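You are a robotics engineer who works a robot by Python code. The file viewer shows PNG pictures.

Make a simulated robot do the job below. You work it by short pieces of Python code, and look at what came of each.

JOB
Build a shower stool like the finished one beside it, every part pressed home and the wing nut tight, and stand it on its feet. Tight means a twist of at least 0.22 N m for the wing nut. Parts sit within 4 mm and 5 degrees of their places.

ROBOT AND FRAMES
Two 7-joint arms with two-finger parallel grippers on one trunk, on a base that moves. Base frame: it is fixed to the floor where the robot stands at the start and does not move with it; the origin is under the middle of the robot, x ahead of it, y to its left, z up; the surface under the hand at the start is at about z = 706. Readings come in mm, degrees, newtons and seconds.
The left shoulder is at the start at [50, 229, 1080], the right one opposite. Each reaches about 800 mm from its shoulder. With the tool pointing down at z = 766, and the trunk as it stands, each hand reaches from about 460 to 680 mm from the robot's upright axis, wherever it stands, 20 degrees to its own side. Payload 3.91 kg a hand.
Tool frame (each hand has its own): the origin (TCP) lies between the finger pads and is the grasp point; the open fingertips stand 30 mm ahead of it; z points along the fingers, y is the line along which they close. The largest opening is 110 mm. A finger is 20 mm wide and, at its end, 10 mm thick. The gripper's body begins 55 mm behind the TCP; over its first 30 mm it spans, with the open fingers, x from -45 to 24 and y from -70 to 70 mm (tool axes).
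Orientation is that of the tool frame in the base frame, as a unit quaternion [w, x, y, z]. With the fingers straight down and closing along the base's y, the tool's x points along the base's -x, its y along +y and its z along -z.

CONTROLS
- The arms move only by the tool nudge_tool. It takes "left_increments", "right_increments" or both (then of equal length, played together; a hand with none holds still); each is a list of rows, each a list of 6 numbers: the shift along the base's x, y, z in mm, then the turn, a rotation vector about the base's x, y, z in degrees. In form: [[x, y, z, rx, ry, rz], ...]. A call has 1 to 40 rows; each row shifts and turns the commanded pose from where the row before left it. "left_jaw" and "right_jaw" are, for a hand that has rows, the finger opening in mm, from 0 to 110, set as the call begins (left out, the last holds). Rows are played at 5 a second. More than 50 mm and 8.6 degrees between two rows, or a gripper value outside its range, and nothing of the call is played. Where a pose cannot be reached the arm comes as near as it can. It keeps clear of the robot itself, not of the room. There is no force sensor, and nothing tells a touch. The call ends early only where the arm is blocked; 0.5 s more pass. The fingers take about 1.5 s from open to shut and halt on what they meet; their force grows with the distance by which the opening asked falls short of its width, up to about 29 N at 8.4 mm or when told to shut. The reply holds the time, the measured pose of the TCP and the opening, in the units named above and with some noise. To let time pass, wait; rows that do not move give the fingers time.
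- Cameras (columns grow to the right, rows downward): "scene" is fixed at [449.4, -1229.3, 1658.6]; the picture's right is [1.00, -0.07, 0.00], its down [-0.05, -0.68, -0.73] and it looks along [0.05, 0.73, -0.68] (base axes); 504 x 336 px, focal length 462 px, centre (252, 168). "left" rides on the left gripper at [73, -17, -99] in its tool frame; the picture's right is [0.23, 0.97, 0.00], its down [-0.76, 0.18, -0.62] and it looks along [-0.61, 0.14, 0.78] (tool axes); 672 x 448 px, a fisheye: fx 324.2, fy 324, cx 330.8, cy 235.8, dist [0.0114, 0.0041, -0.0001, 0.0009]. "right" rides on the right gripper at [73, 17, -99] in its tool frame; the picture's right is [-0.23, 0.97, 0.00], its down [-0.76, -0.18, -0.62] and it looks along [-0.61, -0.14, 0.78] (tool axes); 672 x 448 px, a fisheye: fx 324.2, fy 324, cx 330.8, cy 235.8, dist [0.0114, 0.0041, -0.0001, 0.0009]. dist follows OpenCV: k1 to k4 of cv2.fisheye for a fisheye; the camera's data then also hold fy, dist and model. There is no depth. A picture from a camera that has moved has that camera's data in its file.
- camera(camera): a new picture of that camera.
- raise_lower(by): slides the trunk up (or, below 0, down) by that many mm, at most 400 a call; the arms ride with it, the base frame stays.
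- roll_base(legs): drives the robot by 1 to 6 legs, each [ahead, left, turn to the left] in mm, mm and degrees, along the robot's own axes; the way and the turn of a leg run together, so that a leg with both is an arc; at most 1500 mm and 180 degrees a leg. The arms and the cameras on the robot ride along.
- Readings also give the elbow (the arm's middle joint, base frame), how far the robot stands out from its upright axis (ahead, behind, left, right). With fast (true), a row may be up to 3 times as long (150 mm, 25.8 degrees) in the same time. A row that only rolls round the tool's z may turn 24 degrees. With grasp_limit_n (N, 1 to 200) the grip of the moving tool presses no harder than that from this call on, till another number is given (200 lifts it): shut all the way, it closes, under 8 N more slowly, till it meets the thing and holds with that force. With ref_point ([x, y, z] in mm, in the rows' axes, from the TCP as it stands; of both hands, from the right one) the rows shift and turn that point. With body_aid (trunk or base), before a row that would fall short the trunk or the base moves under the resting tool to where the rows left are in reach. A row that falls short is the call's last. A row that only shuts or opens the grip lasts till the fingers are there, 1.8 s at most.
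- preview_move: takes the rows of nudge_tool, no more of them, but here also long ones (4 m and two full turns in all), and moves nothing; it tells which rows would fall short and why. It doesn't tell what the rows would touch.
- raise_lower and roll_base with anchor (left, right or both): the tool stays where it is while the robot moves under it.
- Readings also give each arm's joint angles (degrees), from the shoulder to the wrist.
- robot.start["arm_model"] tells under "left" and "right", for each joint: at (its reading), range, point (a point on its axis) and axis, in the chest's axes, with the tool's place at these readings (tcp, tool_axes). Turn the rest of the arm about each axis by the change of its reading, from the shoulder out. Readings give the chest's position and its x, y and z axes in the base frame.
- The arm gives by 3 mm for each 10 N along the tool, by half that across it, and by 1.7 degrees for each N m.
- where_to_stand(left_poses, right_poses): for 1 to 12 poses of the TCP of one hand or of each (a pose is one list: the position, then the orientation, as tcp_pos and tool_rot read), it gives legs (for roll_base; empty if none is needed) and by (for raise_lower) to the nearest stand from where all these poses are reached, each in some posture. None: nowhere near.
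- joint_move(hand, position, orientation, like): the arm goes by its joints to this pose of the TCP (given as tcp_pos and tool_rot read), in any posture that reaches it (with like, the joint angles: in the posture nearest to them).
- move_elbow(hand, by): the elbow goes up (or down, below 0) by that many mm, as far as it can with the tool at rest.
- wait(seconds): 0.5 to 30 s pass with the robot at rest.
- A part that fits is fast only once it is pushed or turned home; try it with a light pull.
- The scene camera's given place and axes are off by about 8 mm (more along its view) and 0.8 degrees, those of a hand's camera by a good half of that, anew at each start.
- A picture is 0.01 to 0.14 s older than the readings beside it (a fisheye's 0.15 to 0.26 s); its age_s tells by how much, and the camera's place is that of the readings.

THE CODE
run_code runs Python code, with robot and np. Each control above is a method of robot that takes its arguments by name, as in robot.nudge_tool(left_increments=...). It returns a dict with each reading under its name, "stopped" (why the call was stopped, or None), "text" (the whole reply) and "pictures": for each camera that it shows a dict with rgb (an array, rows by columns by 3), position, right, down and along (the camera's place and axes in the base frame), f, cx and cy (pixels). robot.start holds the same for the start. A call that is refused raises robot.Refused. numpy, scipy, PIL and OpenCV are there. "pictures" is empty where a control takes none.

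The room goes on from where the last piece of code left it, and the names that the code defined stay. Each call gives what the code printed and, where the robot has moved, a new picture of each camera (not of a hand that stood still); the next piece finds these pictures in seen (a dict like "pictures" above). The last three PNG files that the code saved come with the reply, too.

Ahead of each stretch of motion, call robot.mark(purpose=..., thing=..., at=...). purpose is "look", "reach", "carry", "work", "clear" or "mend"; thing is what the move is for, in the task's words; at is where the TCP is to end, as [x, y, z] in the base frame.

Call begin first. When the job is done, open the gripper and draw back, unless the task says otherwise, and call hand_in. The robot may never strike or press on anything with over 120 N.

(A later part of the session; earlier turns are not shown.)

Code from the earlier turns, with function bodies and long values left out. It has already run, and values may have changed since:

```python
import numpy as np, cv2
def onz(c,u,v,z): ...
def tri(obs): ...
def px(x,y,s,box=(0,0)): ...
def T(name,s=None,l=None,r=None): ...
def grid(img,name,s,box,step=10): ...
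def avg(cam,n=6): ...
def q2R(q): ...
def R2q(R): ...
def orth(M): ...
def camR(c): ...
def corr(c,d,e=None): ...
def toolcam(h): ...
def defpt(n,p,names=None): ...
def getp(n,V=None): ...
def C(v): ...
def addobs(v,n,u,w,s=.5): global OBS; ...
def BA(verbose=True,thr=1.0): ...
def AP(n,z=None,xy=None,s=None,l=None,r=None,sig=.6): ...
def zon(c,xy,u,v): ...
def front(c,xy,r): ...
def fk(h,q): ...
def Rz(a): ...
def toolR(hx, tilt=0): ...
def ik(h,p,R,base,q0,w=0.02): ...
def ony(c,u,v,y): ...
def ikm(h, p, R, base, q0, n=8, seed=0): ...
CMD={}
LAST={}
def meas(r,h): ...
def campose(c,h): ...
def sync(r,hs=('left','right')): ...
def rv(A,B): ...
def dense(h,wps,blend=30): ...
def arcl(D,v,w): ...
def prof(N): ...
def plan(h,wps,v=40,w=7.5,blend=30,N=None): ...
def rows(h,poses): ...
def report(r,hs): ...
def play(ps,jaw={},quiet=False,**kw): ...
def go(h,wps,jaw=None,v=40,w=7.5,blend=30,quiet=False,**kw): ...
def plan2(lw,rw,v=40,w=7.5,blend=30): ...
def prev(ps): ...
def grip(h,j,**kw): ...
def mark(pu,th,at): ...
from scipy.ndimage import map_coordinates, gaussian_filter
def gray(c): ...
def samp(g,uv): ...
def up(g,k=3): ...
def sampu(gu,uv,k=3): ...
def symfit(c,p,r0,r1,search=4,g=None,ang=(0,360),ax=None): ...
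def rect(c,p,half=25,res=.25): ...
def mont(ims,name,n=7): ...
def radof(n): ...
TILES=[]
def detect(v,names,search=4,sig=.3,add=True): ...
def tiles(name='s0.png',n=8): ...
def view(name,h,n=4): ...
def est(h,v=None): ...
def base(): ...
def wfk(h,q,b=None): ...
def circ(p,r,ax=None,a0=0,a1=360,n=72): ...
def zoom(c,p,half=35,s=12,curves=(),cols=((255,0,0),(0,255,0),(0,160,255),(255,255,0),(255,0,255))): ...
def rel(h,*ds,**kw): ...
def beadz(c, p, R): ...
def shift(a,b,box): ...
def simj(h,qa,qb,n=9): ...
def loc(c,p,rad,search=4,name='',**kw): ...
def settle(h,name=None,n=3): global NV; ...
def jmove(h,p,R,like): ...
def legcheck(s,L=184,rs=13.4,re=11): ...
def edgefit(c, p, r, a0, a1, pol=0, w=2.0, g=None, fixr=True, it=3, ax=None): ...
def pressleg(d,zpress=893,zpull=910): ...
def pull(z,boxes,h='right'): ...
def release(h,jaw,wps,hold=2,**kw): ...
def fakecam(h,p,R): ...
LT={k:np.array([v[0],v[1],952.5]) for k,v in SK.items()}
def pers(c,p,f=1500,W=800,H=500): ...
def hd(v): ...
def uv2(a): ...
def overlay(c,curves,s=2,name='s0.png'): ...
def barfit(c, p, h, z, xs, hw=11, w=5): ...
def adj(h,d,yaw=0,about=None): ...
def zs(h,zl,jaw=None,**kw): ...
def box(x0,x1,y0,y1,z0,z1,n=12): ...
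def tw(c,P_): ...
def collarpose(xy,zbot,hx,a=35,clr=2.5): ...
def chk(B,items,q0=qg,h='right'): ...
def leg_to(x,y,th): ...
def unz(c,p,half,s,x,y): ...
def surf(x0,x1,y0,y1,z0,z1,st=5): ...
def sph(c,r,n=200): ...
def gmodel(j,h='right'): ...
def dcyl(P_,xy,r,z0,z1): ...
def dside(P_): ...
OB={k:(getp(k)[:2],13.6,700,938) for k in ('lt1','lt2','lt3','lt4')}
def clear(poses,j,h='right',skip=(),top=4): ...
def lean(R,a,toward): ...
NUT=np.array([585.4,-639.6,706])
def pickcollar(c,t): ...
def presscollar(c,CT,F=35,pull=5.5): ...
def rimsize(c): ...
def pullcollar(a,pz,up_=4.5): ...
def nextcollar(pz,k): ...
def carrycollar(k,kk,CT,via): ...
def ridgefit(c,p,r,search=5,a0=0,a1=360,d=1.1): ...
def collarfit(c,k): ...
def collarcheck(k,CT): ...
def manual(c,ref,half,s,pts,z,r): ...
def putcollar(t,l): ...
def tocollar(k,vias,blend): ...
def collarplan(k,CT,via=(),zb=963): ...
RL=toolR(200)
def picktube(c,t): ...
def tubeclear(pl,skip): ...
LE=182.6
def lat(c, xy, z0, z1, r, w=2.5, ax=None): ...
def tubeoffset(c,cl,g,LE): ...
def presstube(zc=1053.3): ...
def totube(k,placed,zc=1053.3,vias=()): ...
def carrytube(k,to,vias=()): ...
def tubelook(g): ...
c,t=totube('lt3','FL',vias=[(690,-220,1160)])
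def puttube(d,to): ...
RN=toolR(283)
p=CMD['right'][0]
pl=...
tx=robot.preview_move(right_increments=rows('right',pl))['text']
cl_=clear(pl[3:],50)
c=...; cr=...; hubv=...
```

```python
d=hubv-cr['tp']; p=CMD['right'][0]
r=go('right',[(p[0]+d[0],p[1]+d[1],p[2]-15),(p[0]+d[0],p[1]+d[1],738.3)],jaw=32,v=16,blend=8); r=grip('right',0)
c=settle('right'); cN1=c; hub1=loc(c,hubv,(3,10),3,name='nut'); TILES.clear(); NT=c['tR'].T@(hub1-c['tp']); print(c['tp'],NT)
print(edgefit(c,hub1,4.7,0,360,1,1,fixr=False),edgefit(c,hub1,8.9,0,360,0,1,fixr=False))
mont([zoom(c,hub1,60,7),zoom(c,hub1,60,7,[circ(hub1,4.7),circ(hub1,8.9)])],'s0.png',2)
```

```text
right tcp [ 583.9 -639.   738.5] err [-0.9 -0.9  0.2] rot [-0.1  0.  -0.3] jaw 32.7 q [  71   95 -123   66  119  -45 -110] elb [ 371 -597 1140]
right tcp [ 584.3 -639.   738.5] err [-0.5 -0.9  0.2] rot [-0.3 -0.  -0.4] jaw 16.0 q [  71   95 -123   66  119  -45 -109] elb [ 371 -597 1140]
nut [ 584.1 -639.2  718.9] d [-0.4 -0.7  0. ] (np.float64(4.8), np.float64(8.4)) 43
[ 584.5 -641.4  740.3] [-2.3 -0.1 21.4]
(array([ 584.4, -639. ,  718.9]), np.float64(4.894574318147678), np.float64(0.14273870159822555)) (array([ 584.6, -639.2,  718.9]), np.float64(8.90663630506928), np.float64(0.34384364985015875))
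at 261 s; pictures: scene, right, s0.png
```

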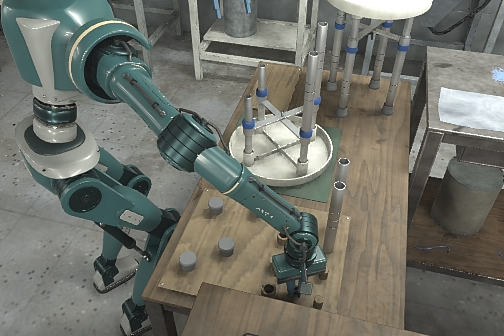

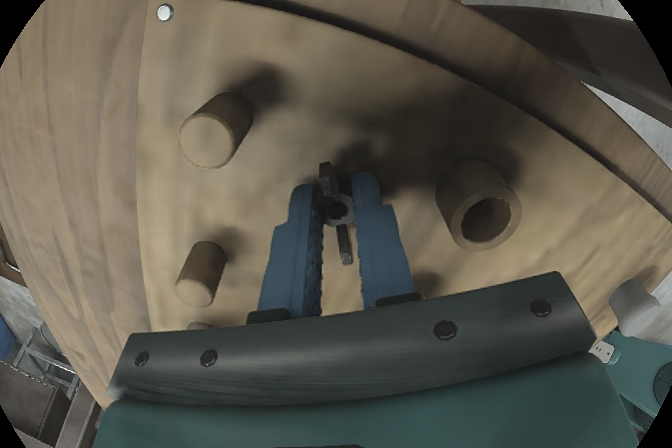

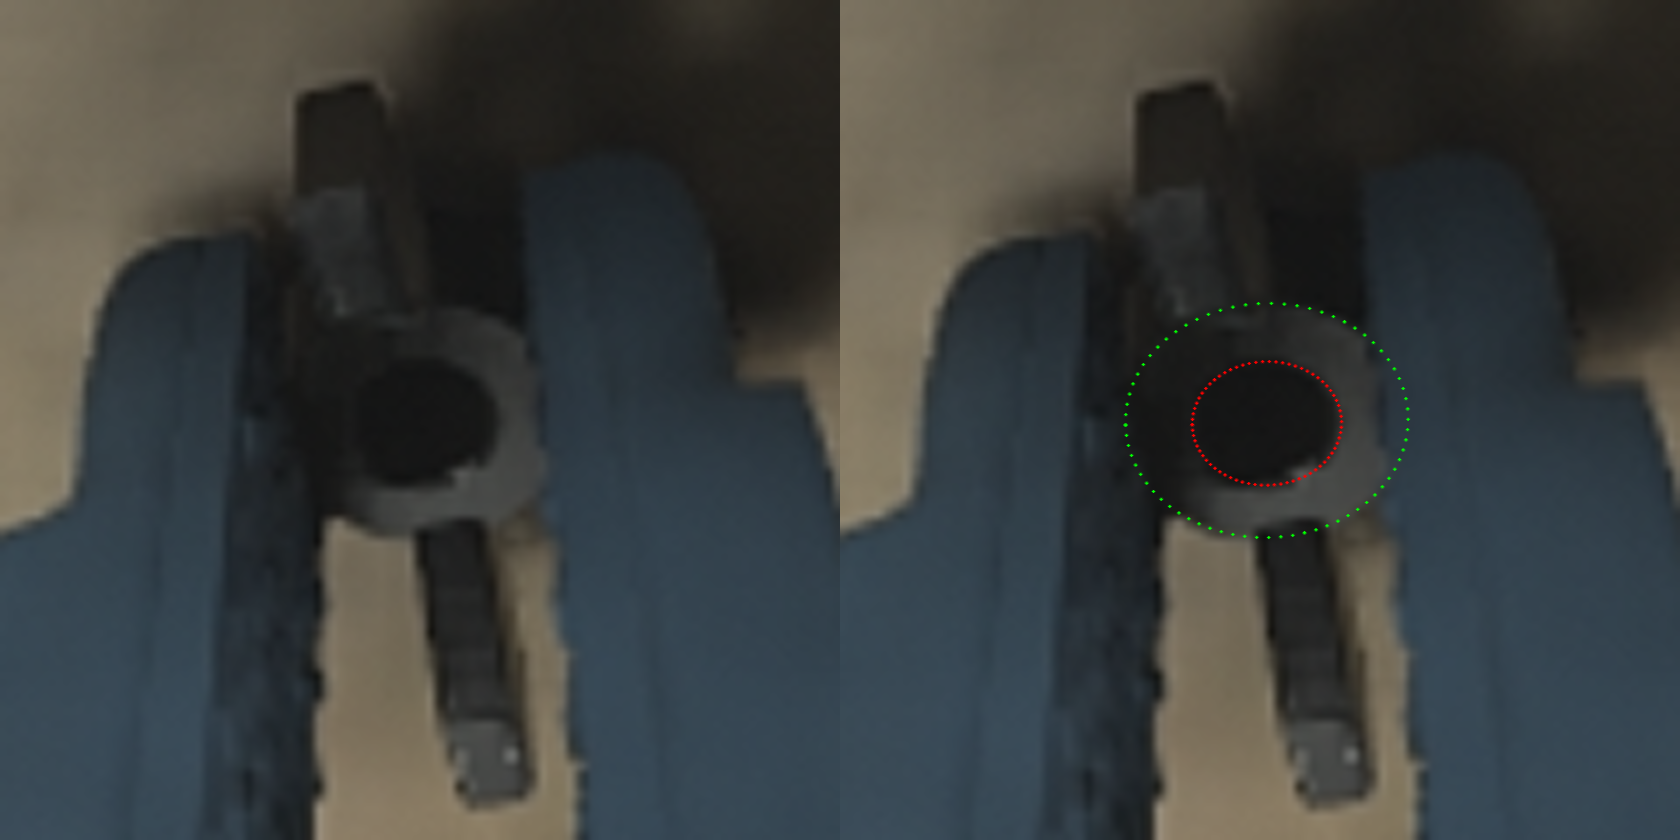

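```python
ST=np.array([603.2,-133.3,855.]); NT=np.array([-1.6,-.1,20.3]); g=ST-RN@np.array([NT[0],NT[1],0]); p=CMD['right'][0]
pl=plan('right',[(p[0],p[1],790),(540,-420,1010),(535,-230,1015),(g[0],g[1],1005),(g[0],g[1],898)],v=44,blend=[25,90,50,40])
tx=robot.preview_move(right_increments=rows('right',pl))['text']; cl_=clear(pl[2:],18); print(len(pl),tx,cl_)
if tx.startswith('every') and cl_[0][1]>12:
    mark('carry','wing nut',[g[0],g[1],886]); r=play({'right':pl})
    c=settle('right'); hp=c['tp']+c['tR']@NT; print(c['tp'],hp,rv(RN,c['tR']))
    mont([zoom(c,hp-[0,0,15],50,8),zoom(c,hp-[0,0,15],50,8,[circ(hp,4.8),circ(ST,3.3,n=30),circ([ST[0],ST[1],843],5,n=30)])],'s0.png',2)
```

```text
19 every row is in reach [('cam-FR', 24.5), ('body-FR', 28.8), ('body-FL', 37.1), ('finger-NR', 38.7)]
right tcp [ 604.  -135.2  899.1] err [ 0.5 -0.3  1.1] rot [-0.1  0.  -0.3] jaw 15.9 q [ 73  52 -75  93  80 -91 -29] elb [ 498 -419 1087]
[ 604.2 -135.8  899.1] [ 603.9 -134.1  878.8] [ 0.2 -0.  -0.1]
at 266 s; pictures: scene, right, s0.png
```

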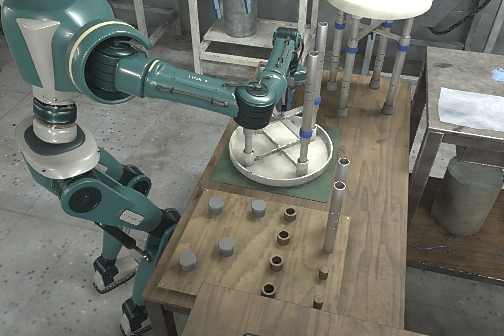

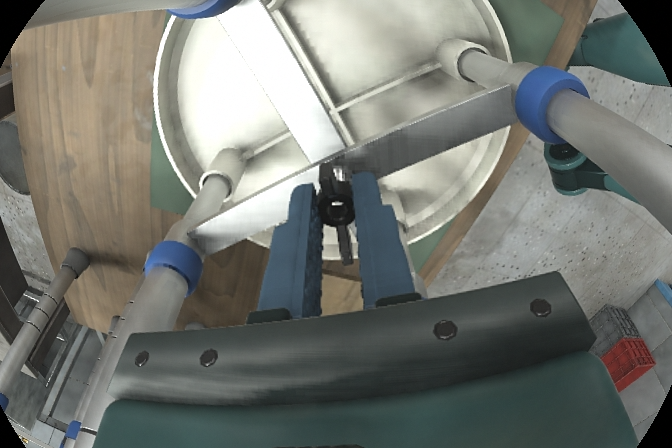

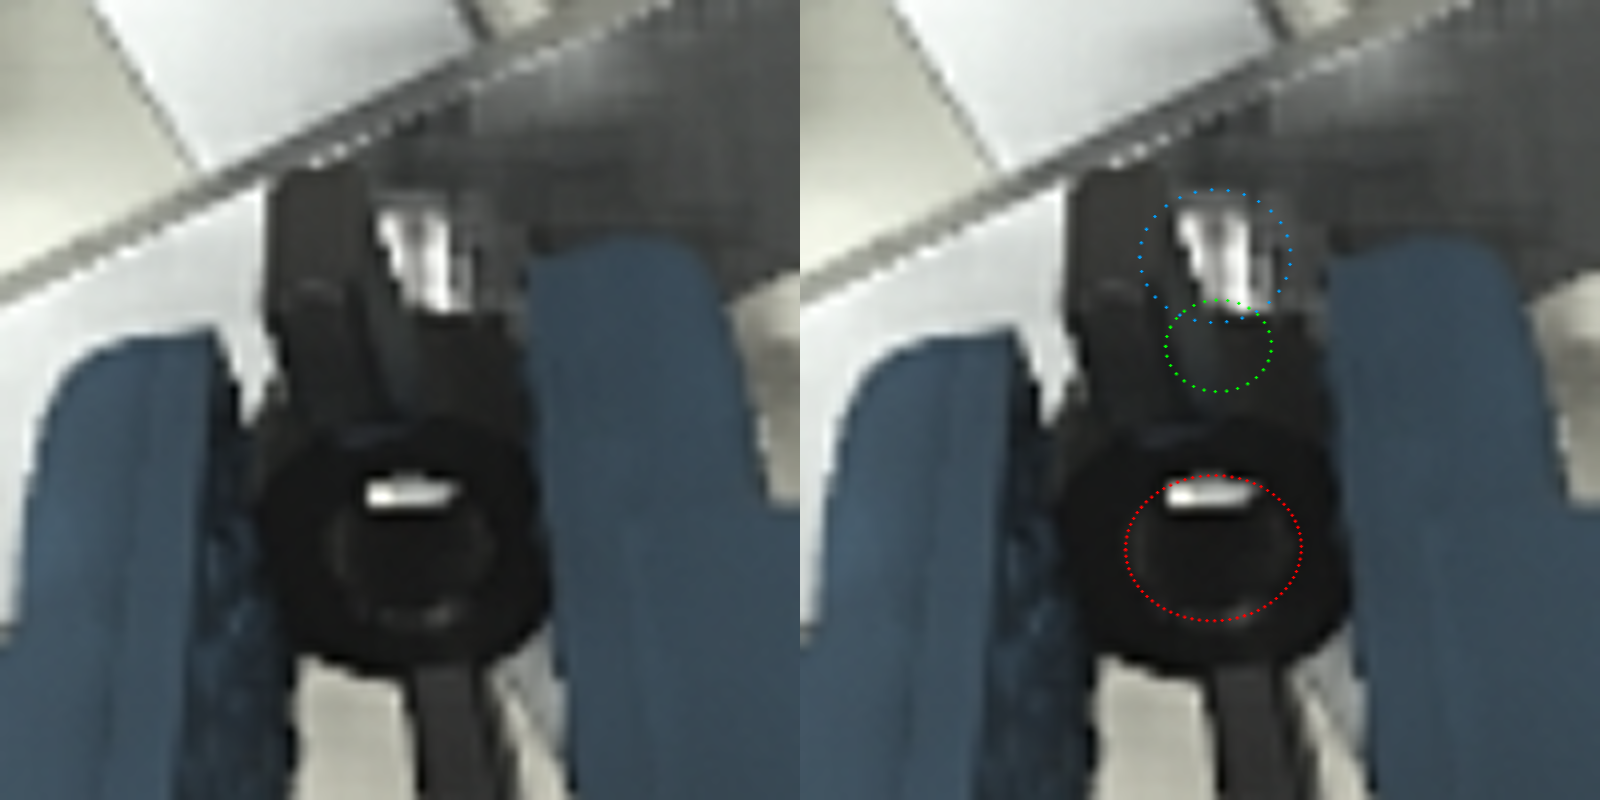

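```python
b1=barfit(c,ST,116.9,839,np.arange(-85,-22,2.),w=3); b2=barfit(c,ST,27,843,np.r_[np.arange(-90,-30,2.),np.arange(20,90,2.)],w=2.5); print(b1,b2)
A=np.array([uv2(b1[1]+90)[:2],uv2(b2[1]+90)[:2]]); X=np.linalg.solve(A,[A[0]@b1[0][:2],A[1]@b2[0][:2]]); print(X)
bore=edgefit(c,hp,4.8,0,360,0,1,fixr=False); print(bore,hp)
ln=lambda b,s_: np.array([b[0]+t*uv2(b[1])+s_*b[2]/2*uv2(b[1]+90) for t in np.arange(-100,100,3.)])
overlay(c,[ln(b1,1),ln(b1,-1),ln(b2,1),ln(b2,-1)],s=2)
mont([zoom(cl0,[603,-133,865],30,13) for cl0 in (settle('left'),)],'s1.png',1)
```

```text
(array([ 603.6, -133.1,  839. ]), np.float64(117.31184963070757), np.float64(20.46626592555334), np.float64(0.049432538113292956)) (array([ 602.5, -131.8,  843. ]), np.float64(27.167946399694817), np.float64(21.822428722124485), np.float64(0.1007785490935591))
[ 602.9 -131.6]
(array([ 604.1, -134.3,  878.8]), np.float64(4.392650842919112), np.float64(0.09995688307194298)) [ 603.9 -134.1  878.8]
at 267 s; pictures: scene, s0.png, s1.png
```

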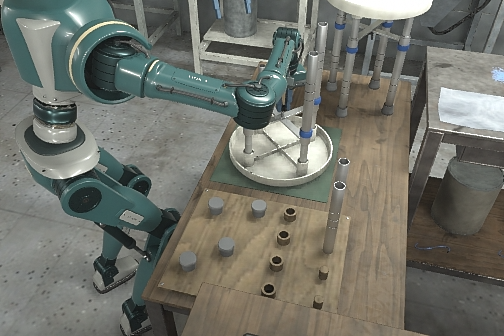

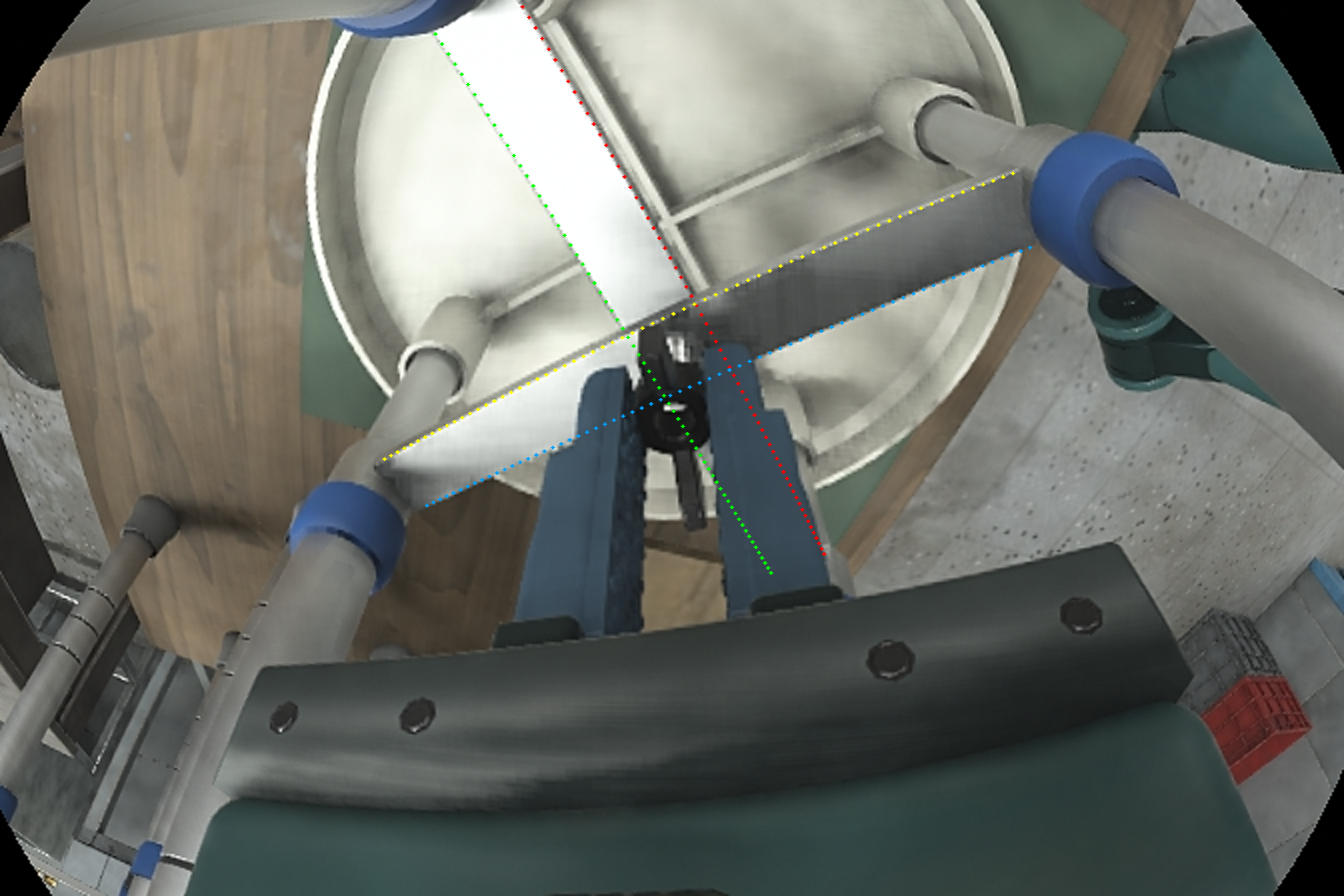

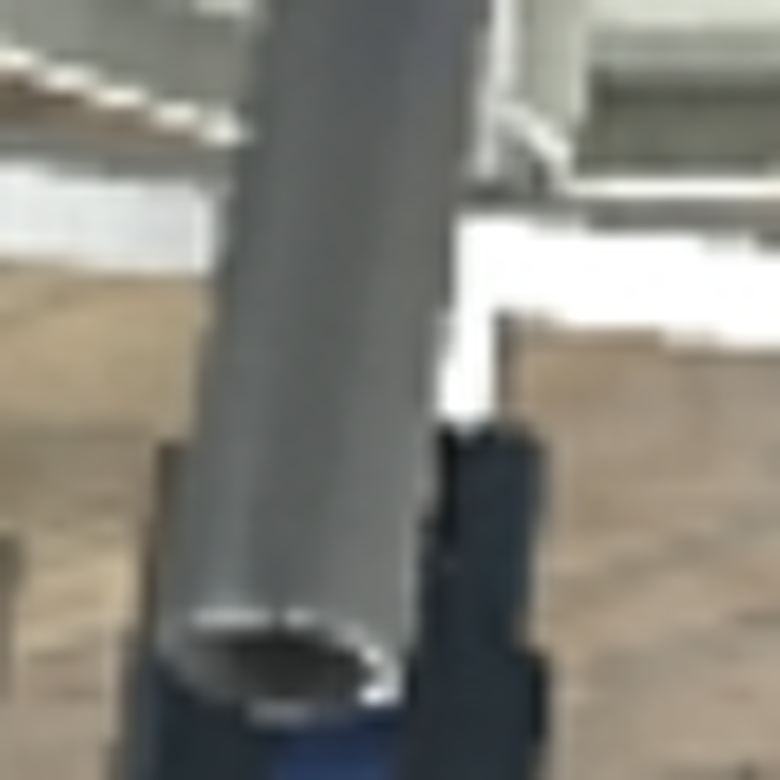

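```python
cN2=c
mark('work','wing nut',[602.5,-133,884])
r=rel('right',(-1,1.9,-4),(0,0,-10),v=4,blend=1.5)
c=settle('right'); hp=c['tp']+c['tR']@NT; print(c['tp'],hp,'nut shift',shift(cN2,c,(325,190,356,270)))
mont([zoom(c,hp-[0,0,5],50,8),zoom(c,hp-[0,0,5],50,8,[circ(hp,4.8)])],'s0.png',2)
```

```text
right tcp [ 602.7 -132.8  882.6] err [ 0.2  0.2 -1.4] rot [-0.1  0.  -0.4] jaw 15.9 q [ 71  52 -76  92  78 -89 -30] elb [ 499 -414 1078]
[ 603.1 -133.7  883.1] [ 602.9 -132.1  862.8] nut shift (0.01, 0.22)
at 268 s; pictures: scene, right, s0.png
```

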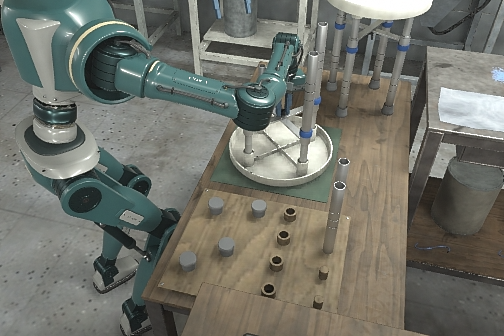

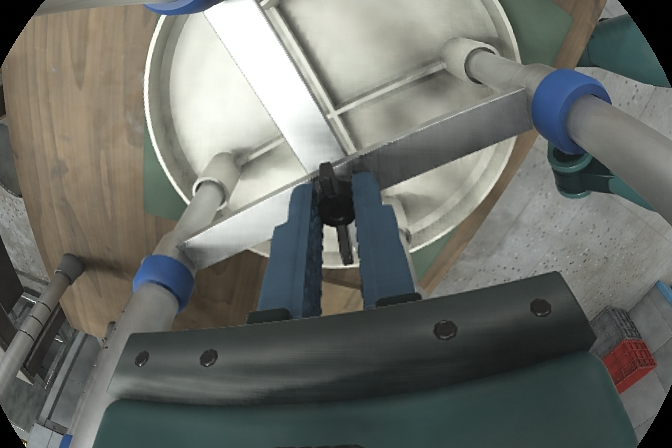

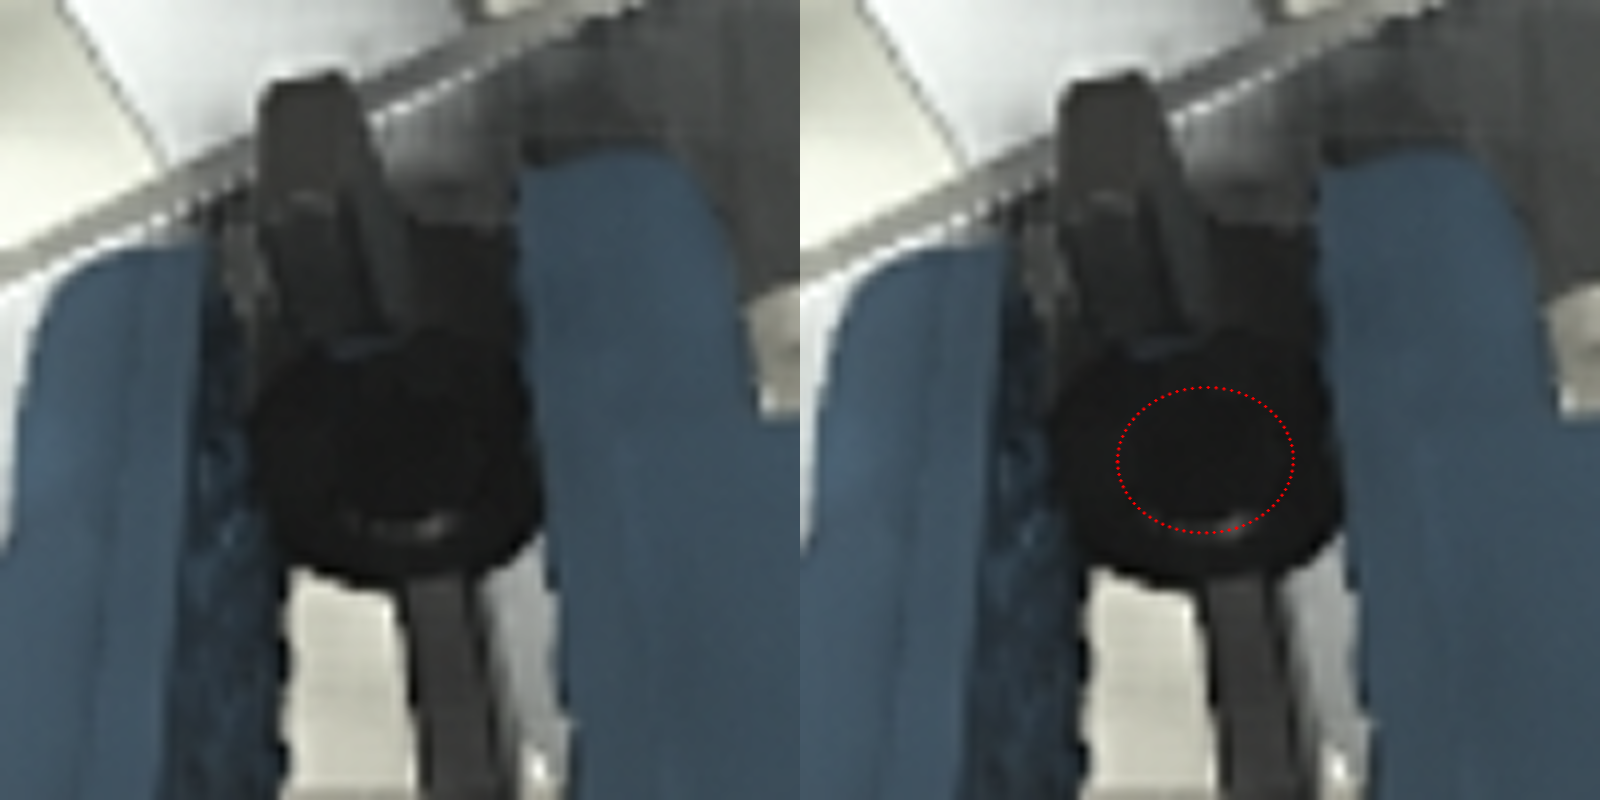

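```python
r=rel('right',(0,0,-5),v=2.5)
c=settle('right'); hp=c['tp']+c['tR']@NT; print(c['tp'],LAST['right_tcp_pos'],CMD['right'][0],'nut shift',shift(cN2,c,(325,190,356,270)))
b2=barfit(c,[602.5,-131.8,843],27,843,np.r_[np.arange(-90,-30,2.),np.arange(30,90,2.)],w=2.5); print(b2)
```

```text
right tcp [ 603.5 -132.5  882.1] err [1.  0.5 3.1] rot [-0.1  0.  -0.3] jaw 15.9 q [ 71  52 -76  92  78 -89 -30] elb [ 498 -414 1078]
[ 601.5 -132.7  880.1] [603.5, -132.4, 882.1] [ 602.5 -133.   879. ] nut shift (-0.09, -0.64)
(array([ 602. , -130.8,  843. ]), np.float64(27.22082445316926), np.float64(21.59662870547994), np.float64(0.11117622006156935))
at 270 s; pictures: scene
```

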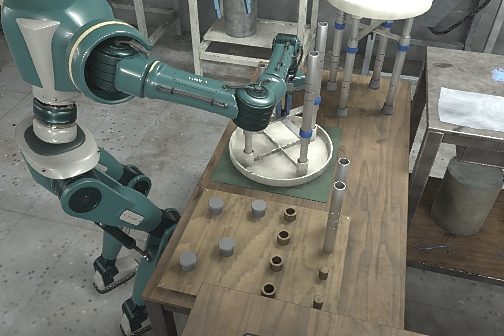

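```python
def turnposes(ang,axis,dz=0,step=8.4,h='right'):
    p,R=CMD[h]; N=1
    while prof(N)[1]*step<abs(ang): N+=1
    out=[]
    for t in prof(N)[0]:
        Q=Rz(ang*t); a=np.array([axis[0],axis[1],p[2]]) if axis is not None else p
        out.append((a+Q@(p-a)+[0,0,dz*t],Q@R))
    return out
def nutstate(tag=''):
    c=settle('right'); hx=hd(c['tR'][:,0])%360
    bb=[]
    try:
        b=barfit(c,[602.3,-131.5,843],27,843,np.r_[np.arange(-85,-35,2.),np.arange(35,85,2.)],w=3); bb=(b[0][:2],round(b[1],2),round(b[2],2),round(b[3],2))
    except Exception as e: pass
    print(tag,'cam',c['tp'],'read',LAST['right_tcp_pos'],'cmd',CMD['right'][0],'yaw lag',np.round(rv(CMD['right'][1],c['tR'])[2],2),np.round(rv(CMD['right'][1],meas(LAST,'right')[1])[2],2),'hx',round(hx,1),'jaw',LAST['right_gripper_width'],bb); return c
axis=CMD['right'][0]+CMD['right'][1]@np.array([NT[0],NT[1],0])
pl=turnposes(-180,axis,-.8)
print(robot.preview_move(right_increments=rows('right',pl))['text'],clear(pl,18,top=3))
r=play({'right':pl}); c=nutstate(); hp=c['tp']+c['tR']@NT; print('nut shift',shift(cN2,c,(325,190,356,270)))
mont([zoom(c,hp-[0,0,5],50,8)],'s0.png',1)
```

```text
every row is in reach [('cam-NL', 19.6), ('cam-NR', 21.3), ('cam-FR', 30.2)]
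right tcp [ 602.7 -131.7  880.8] err [ 0.8 -1.9  2.6] rot [-0.  -0.  -0.4] jaw 15.9 q [ 63  50 -66  92  73 -94 149] elb [ 490 -410 1055]
 cam [ 602.2 -131.2  880.1] read [602.7, -131.7, 880.8] cmd [ 601.9 -129.8  878.2] yaw lag -0.38 -0.44 hx 102.8 jaw 15.9 (array([ 602.7, -132.3]), np.float64(27.42), np.float64(24.57), np.float64(0.09))
nut shift (-0.57, -2.95)
at 275 s; pictures: scene, right, s0.png
```

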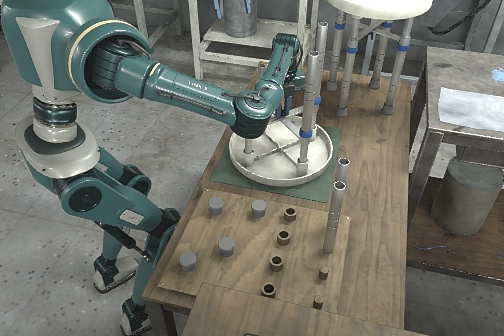

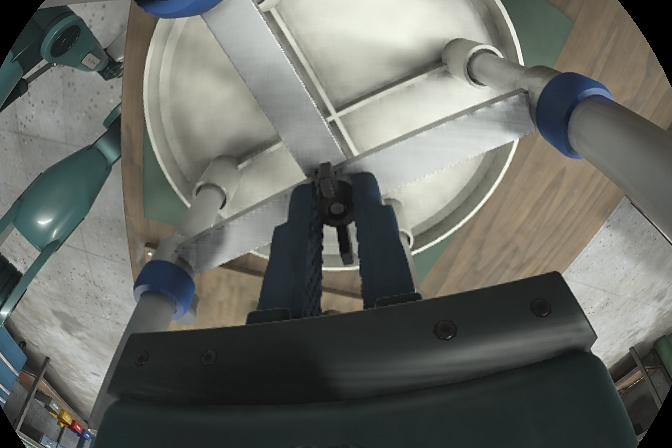

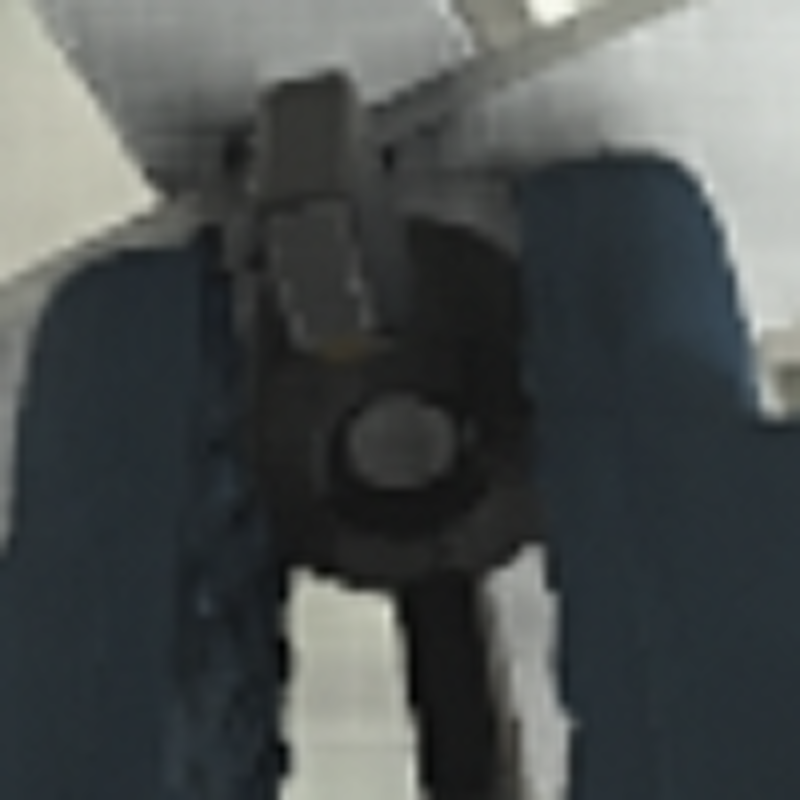

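```python
cT=[c]
def roll(angs,first=(0,0,0),jaw=None,h='right',**kw):
    p,R=CMD[h]; ps=[(p,R)] if jaw is not None else []
    p=p+first
    for a in angs: R=Rz(a)@R; ps.append((p,R))
    return play({h:ps},{h:jaw},quiet=True,**kw)
def back(to,ang=180):
    k=(ang-8)/172.; r=roll([8]+[k*a for a in (19,23,23,23,23,23,23,15)],first=np.array(to)-CMD['right'][0],jaw=57)
AX=np.array([602.2,-131.7,879.5])
back(AX); c0=nutstate('open')
hp=np.array([602.5,-132,859.5])
r=roll([-8,-16,-20,-20,-20,-20,-20,-20,-20,-16],first=(0,0,-1.8),jaw=0); c=nutstate('turned'); cT.append(c)
mont([zoom(k,k['tp']+k['tR']@np.array([0,0,25.]),45,6) for k in (cT[0],c0,c)],'s0.png',3)
```

```text
open cam [ 602.5 -133.5  880. ] read [602.2, -132.6, 880.3] cmd [ 602.2 -131.7  879.5] yaw lag -0.12 -0.12 hx 283.1 jaw 57.1 (array([ 602.6, -132. ]), np.float64(26.98), np.float64(21.68), np.float64(0.11))
turned cam [ 602.6 -132.   878.7] read [602.6, -132.0, 879.3] cmd [ 602.2 -131.7  877.7] yaw lag -0.14 -0.12 hx 103.1 jaw 16.0 (array([ 602.8, -132.5]), np.float64(27.34), np.float64(24.56), np.float64(0.09))
at 282 s; pictures: scene, s0.png
```

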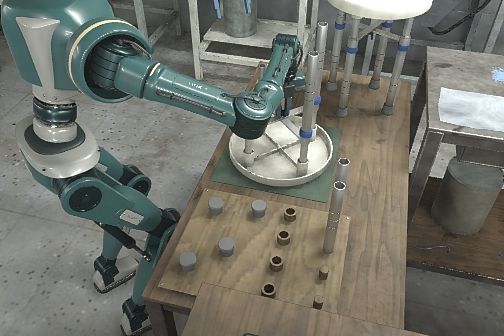

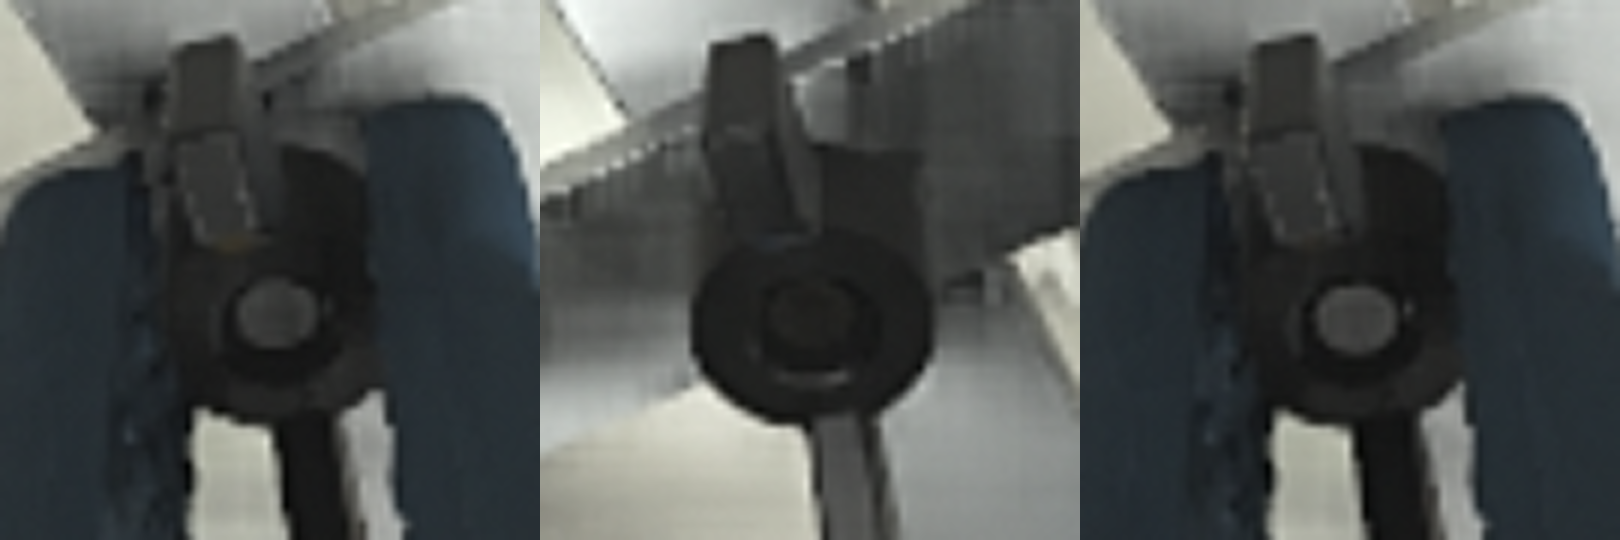

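```python
def studrow(c):
    g=up(gray(c),6); x0,x1,y0,y1=326*6,350*6,196*6,224*6; G=gaussian_filter(g[y0:y1,x0:x1],2)
    yy,xx=np.mgrid[:G.shape[0],:G.shape[1]]; best=None
    for cy in np.arange(50,110,1.):
        for cx in np.arange(55,90,2.):
            rr=np.hypot((xx-cx)/41,(yy-cy)/35); s_=G[(rr<.95)].mean()-G[(rr>1.1)&(rr<1.4)].mean()
            if best is None or s_>best[0]: best=(s_,cx,cy)
    return round(326+best[1]/6,2),round(196+best[2]/6,2)
def gauge(c): return studrow(c),'near wing',shift(cT[0],c,(316,156,338,196)),'far wing',shift(cT[0],c,(332,228,358,270))
for k in cT: print(gauge(k))
def stroke():
    back(AX); roll([-8,-16,-20,-20,-20,-20,-20,-20,-20,-16],first=(0,0,-1.8),jaw=0); c=nutstate('turned'); cT.append(c); print(gauge(c))
    return rv(CMD['right'][1],c['tR'])[2],LAST['right_gripper_width']
for i in range(3):
    lag,jw=stroke()
    if lag>.12 or jw>17: break
mont([zoom(k,k['tp']+k['tR']@np.array([0,0,25.]),45,5) for k in cT[1:]],'s0.png',4)
```

```text
((np.float64(337.17), np.float64(208.33)), 'near wing', (0.0, -0.0), 'far wing', (-0.0, -0.0))
((np.float64(337.17), np.float64(209.17)), 'near wing', (-0.2, -0.21), 'far wing', (-0.19, 0.53))
turned cam [ 602.6 -132.8  879.6] read [603.0, -132.0, 879.2] cmd [ 602.2 -131.7  877.7] yaw lag -0.19 -0.28 hx 103.0 jaw 16.0 (array([ 603. , -132.9]), np.float64(27.33), np.float64(24.54), np.float64(0.02))
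((np.float64(336.83), np.float64(207.83)), 'near wing', (-0.38, -2.3), 'far wing', (-0.36, -0.2))
turned cam [ 601.4 -132.2  878.6] read [602.8, -132.4, 878.7] cmd [ 602.2 -131.7  877.7] yaw lag -0.55 -0.37 hx 102.6 jaw 15.5 (array([ 602.5, -131.9]), np.float64(27.39), np.float64(24.54), np.float64(0.0))
((np.float64(336.83), np.float64(208.83)), 'near wing', (-0.16, -1.85), 'far wing', (-0.19, 0.55))
turned cam [ 601.3 -131.3  878.9] read [603.3, -132.3, 879.2] cmd [ 602.2 -131.7  877.7] yaw lag -0.31 -0.37 hx 102.9 jaw 15.6 (array([ 602.3, -131.5]), np.float64(27.43), np.float64(24.62), np.float64(0.1))
((np.float64(336.83), np.float64(208.83)), 'near wing', (0.16, -2.15), 'far wing', (-0.28, -0.08))
at 303 s; pictures: scene, s0.png
```

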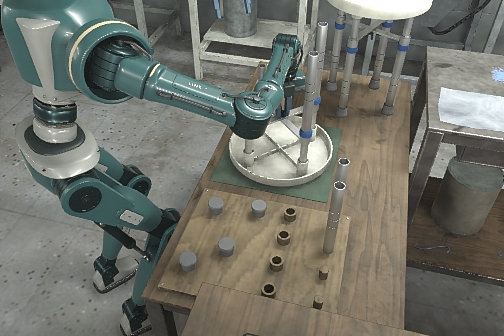

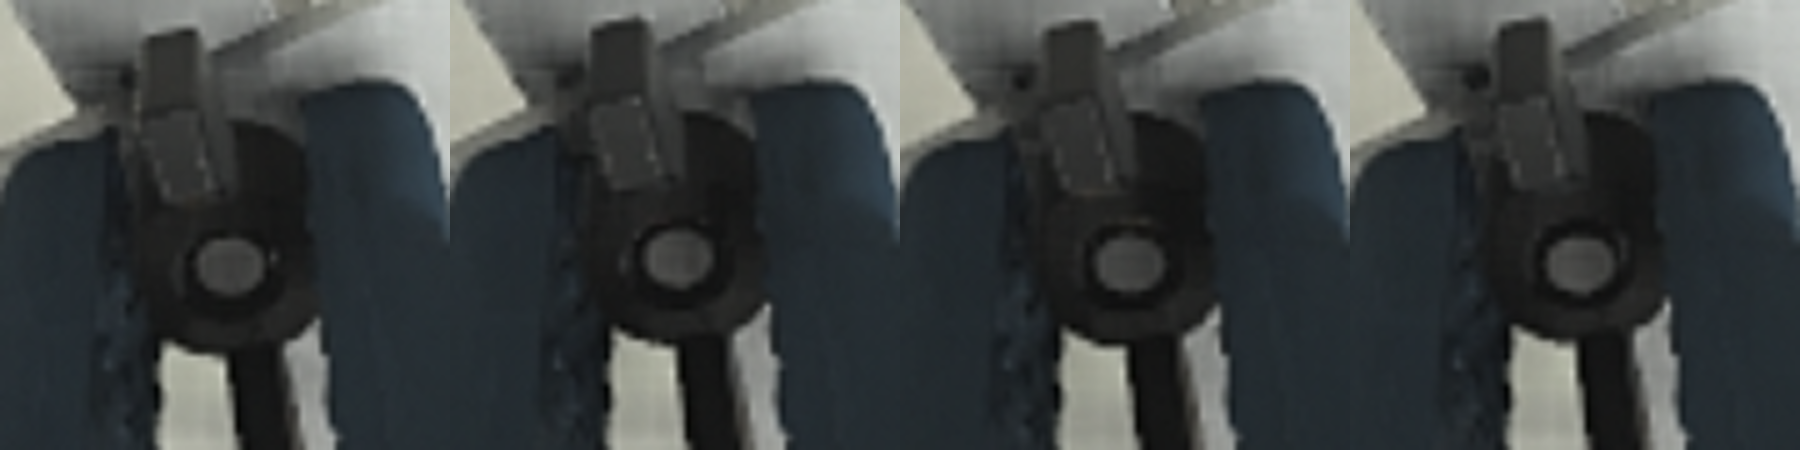

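```python
def wingangle(c):
    # heading of the wings against the tool's x, from the two wing tops' outlines
    g=gray(c); return shift(cT[-1],c,(316,156,338,196)),shift(cT[-1],c,(332,228,358,270))
def quarter(first,jaw=None):
    roll([-8,-14,-15,-15,-15,-13,-10],first=first,jaw=jaw); c=nutstate('q'); print(wingangle(c)); return c
back(AX); q1=quarter((0,0,-1.8),0); ims=[q1]
if rv(CMD['right'][1],q1['tR'])[2]<.15:
    q2=quarter((0,0,0)); ims.append(q2)
mont([zoom(k,k['tp']+k['tR']@np.array([0,0,22.]),65,6) for k in ims],'s0.png',2)
```

```text
q cam [ 602.4 -131.8  879.3] read [603.6, -132.3, 879.1] cmd [ 602.2 -131.7  877.7] yaw lag -0.46 -0.56 hx 192.7 jaw 15.7 (array([ 602.3, -131.5]), np.float64(28.35), np.float64(22.85), np.float64(0.31))
((5.38, -7.73), (-0.42, 0.77))
q cam [ 602.4 -131.4  879.1] read [603.5, -132.6, 878.8] cmd [ 602.2 -131.7  877.7] yaw lag -0.13 -0.28 hx 103.1 jaw 15.7 (array([ 602.5, -132. ]), np.float64(27.45), np.float64(24.65), np.float64(0.1))
((0.22, -0.91), (-0.35, -0.1))
at 312 s; pictures: scene, s0.png
```

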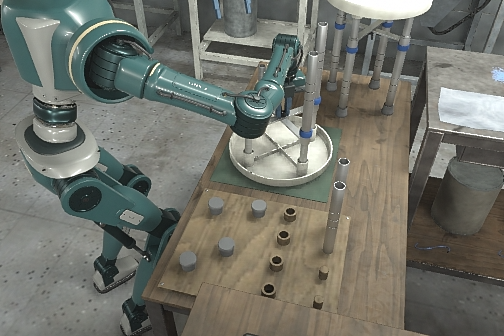

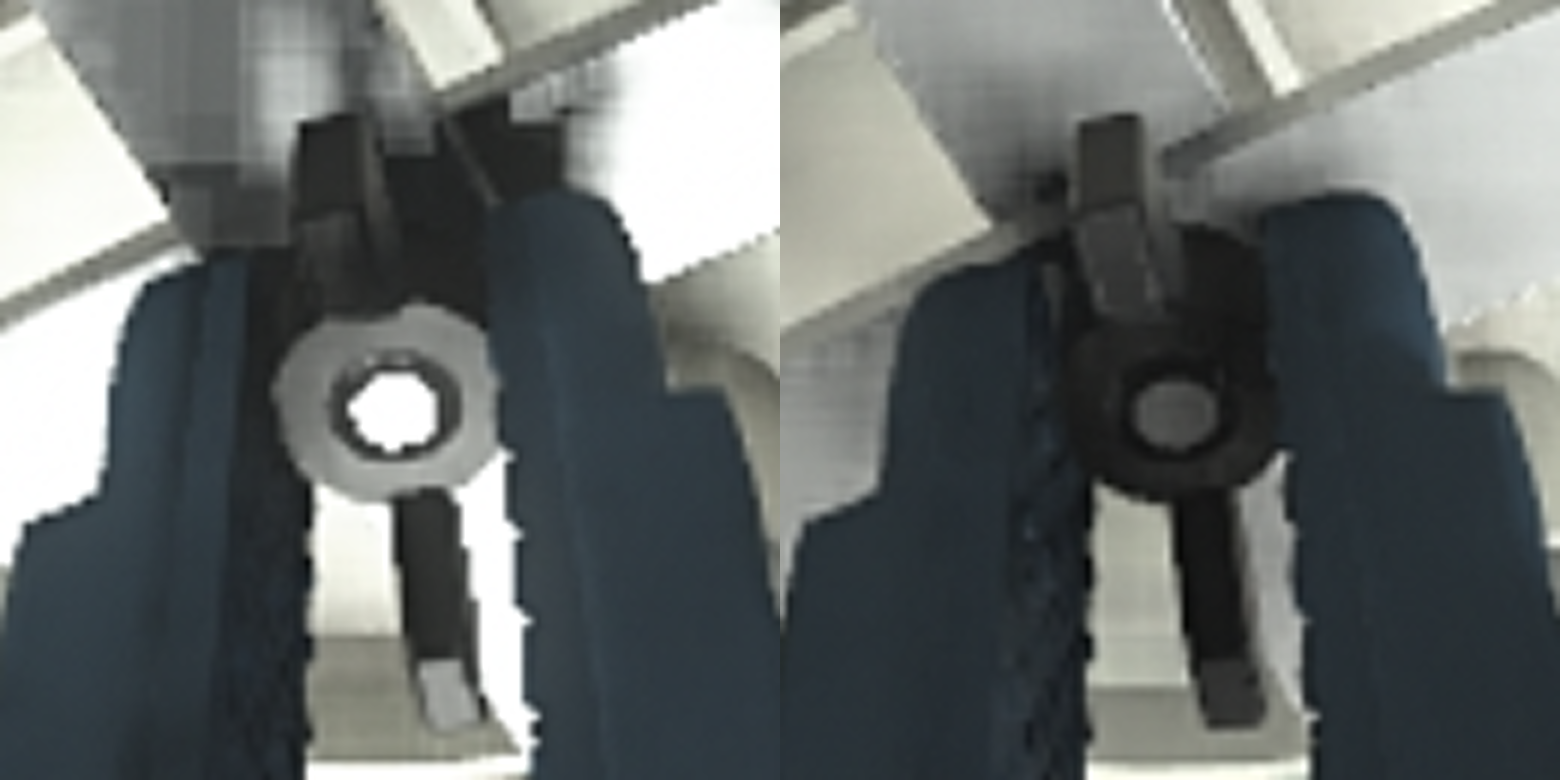

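```python
Q1ref=q1; Q2ref=q2
def quarter(first,ref,jaw=None):
    roll([-8,-14,-15,-15,-15,-13,-10],first=first,jaw=jaw); c=nutstate('q')
    sl=(shift(ref,c,(316,156,338,196)),shift(ref,c,(332,228,358,270))); print(sl)
    lag=(rv(CMD['right'][1],c['tR'])[2]+rv(CMD['right'][1],meas(LAST,'right')[1])[2])/2
    tight=lag>.05 or sl[1] is None or abs(sl[1][0])>1.5 or LAST['right_gripper_width']>16.8
    return c,tight
def half():
    back(AX); q1,tt=quarter((0,0,-1.8),Q1ref,0); ims=[q1]
    if not tt:
        q2,tt=quarter((0,0,0),Q2ref); ims.append(q2)
    mont([zoom(k,k['tp']+k['tR']@np.array([0,0,22.]),65,6) for k in ims],'s0.png',2); return tt,ims
tt,ims=half(); print(tt)
```

```text
q cam [ 601.4 -133.7  879.9] read [602.5, -132.0, 880.8] cmd [ 602.2 -131.7  877.7] yaw lag -0.44 -0.56 hx 192.8 jaw 15.9 (array([ 602.5, -131.8]), np.float64(27.34), np.float64(26.4), np.float64(0.13))
((-0.35, -1.95), (0.14, -0.63))
q cam [ 601.7 -131.4  880.9] read [602.3, -132.4, 880.5] cmd [ 602.2 -131.7  877.7] yaw lag -0.43 -0.44 hx 102.8 jaw 15.9 (array([ 602.6, -132. ]), np.float64(27.41), np.float64(24.89), np.float64(0.01))
((-0.37, -1.35), (0.28, -0.89))
False
at 320 s; pictures: scene, s0.png
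```

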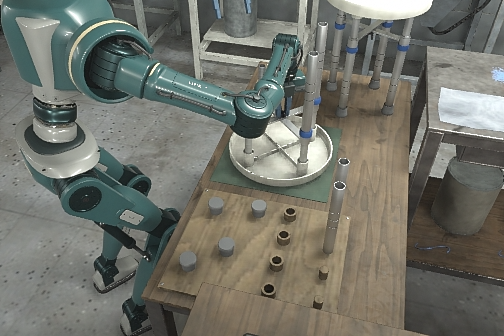

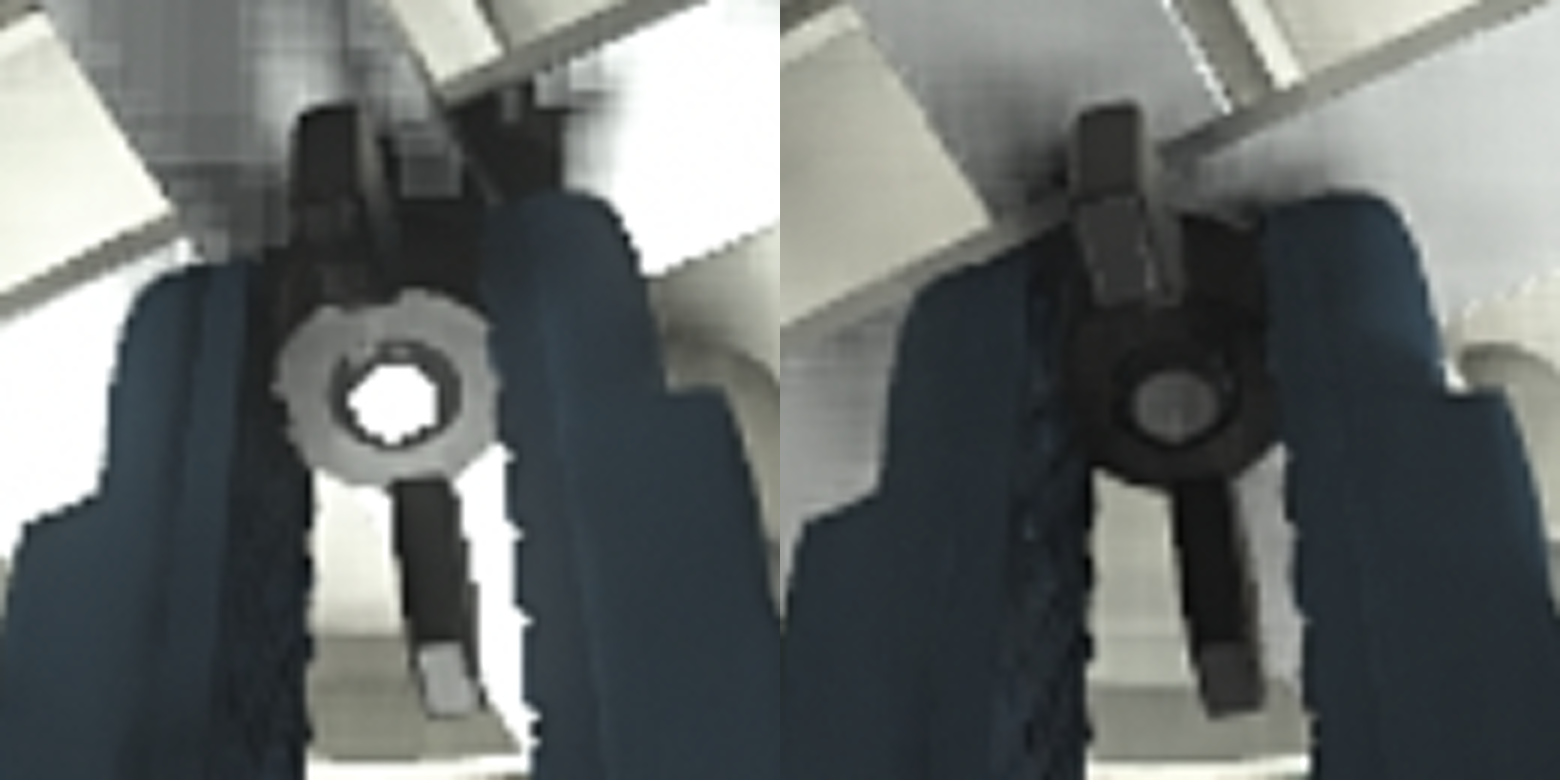

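```python
AX=np.array([602.2,-131.7,877.5])
for i in range(2):
    tt,ims=half(); print(tt)
    if tt: break
```

```text
q cam [ 602.5 -131.   876.9] read [602.7, -131.5, 877.4] cmd [ 602.2 -131.7  875.7] yaw lag -0.37 -0.34 hx 192.8 jaw 15.8 (array([ 602.2, -131.2]), np.float64(27.8), np.float64(22.93), np.float64(0.2))
((0.09, 1.76), (0.19, 1.16))
q cam [ 602.5 -130.5  876.9] read [602.8, -131.1, 877.2] cmd [ 602.2 -131.7  875.7] yaw lag -0.24 -0.12 hx 103.0 jaw 15.8 (array([ 602.2, -131.4]), np.float64(27.24), np.float64(24.56), np.float64(0.01))
((0.49, 1.47), (0.28, 1.16))
False
q cam [ 603.5 -132.5  878.2] read [602.9, -133.0, 877.8] cmd [ 602.2 -131.7  875.7] yaw lag 1.38 1.4 hx 194.6 jaw 17.2 (array([ 601.6, -130.1]), np.float64(27.29), np.float64(25.12), np.float64(0.12))
((15.95, -3.54), None)
True
at 334 s; pictures: scene, right, s0.png
```

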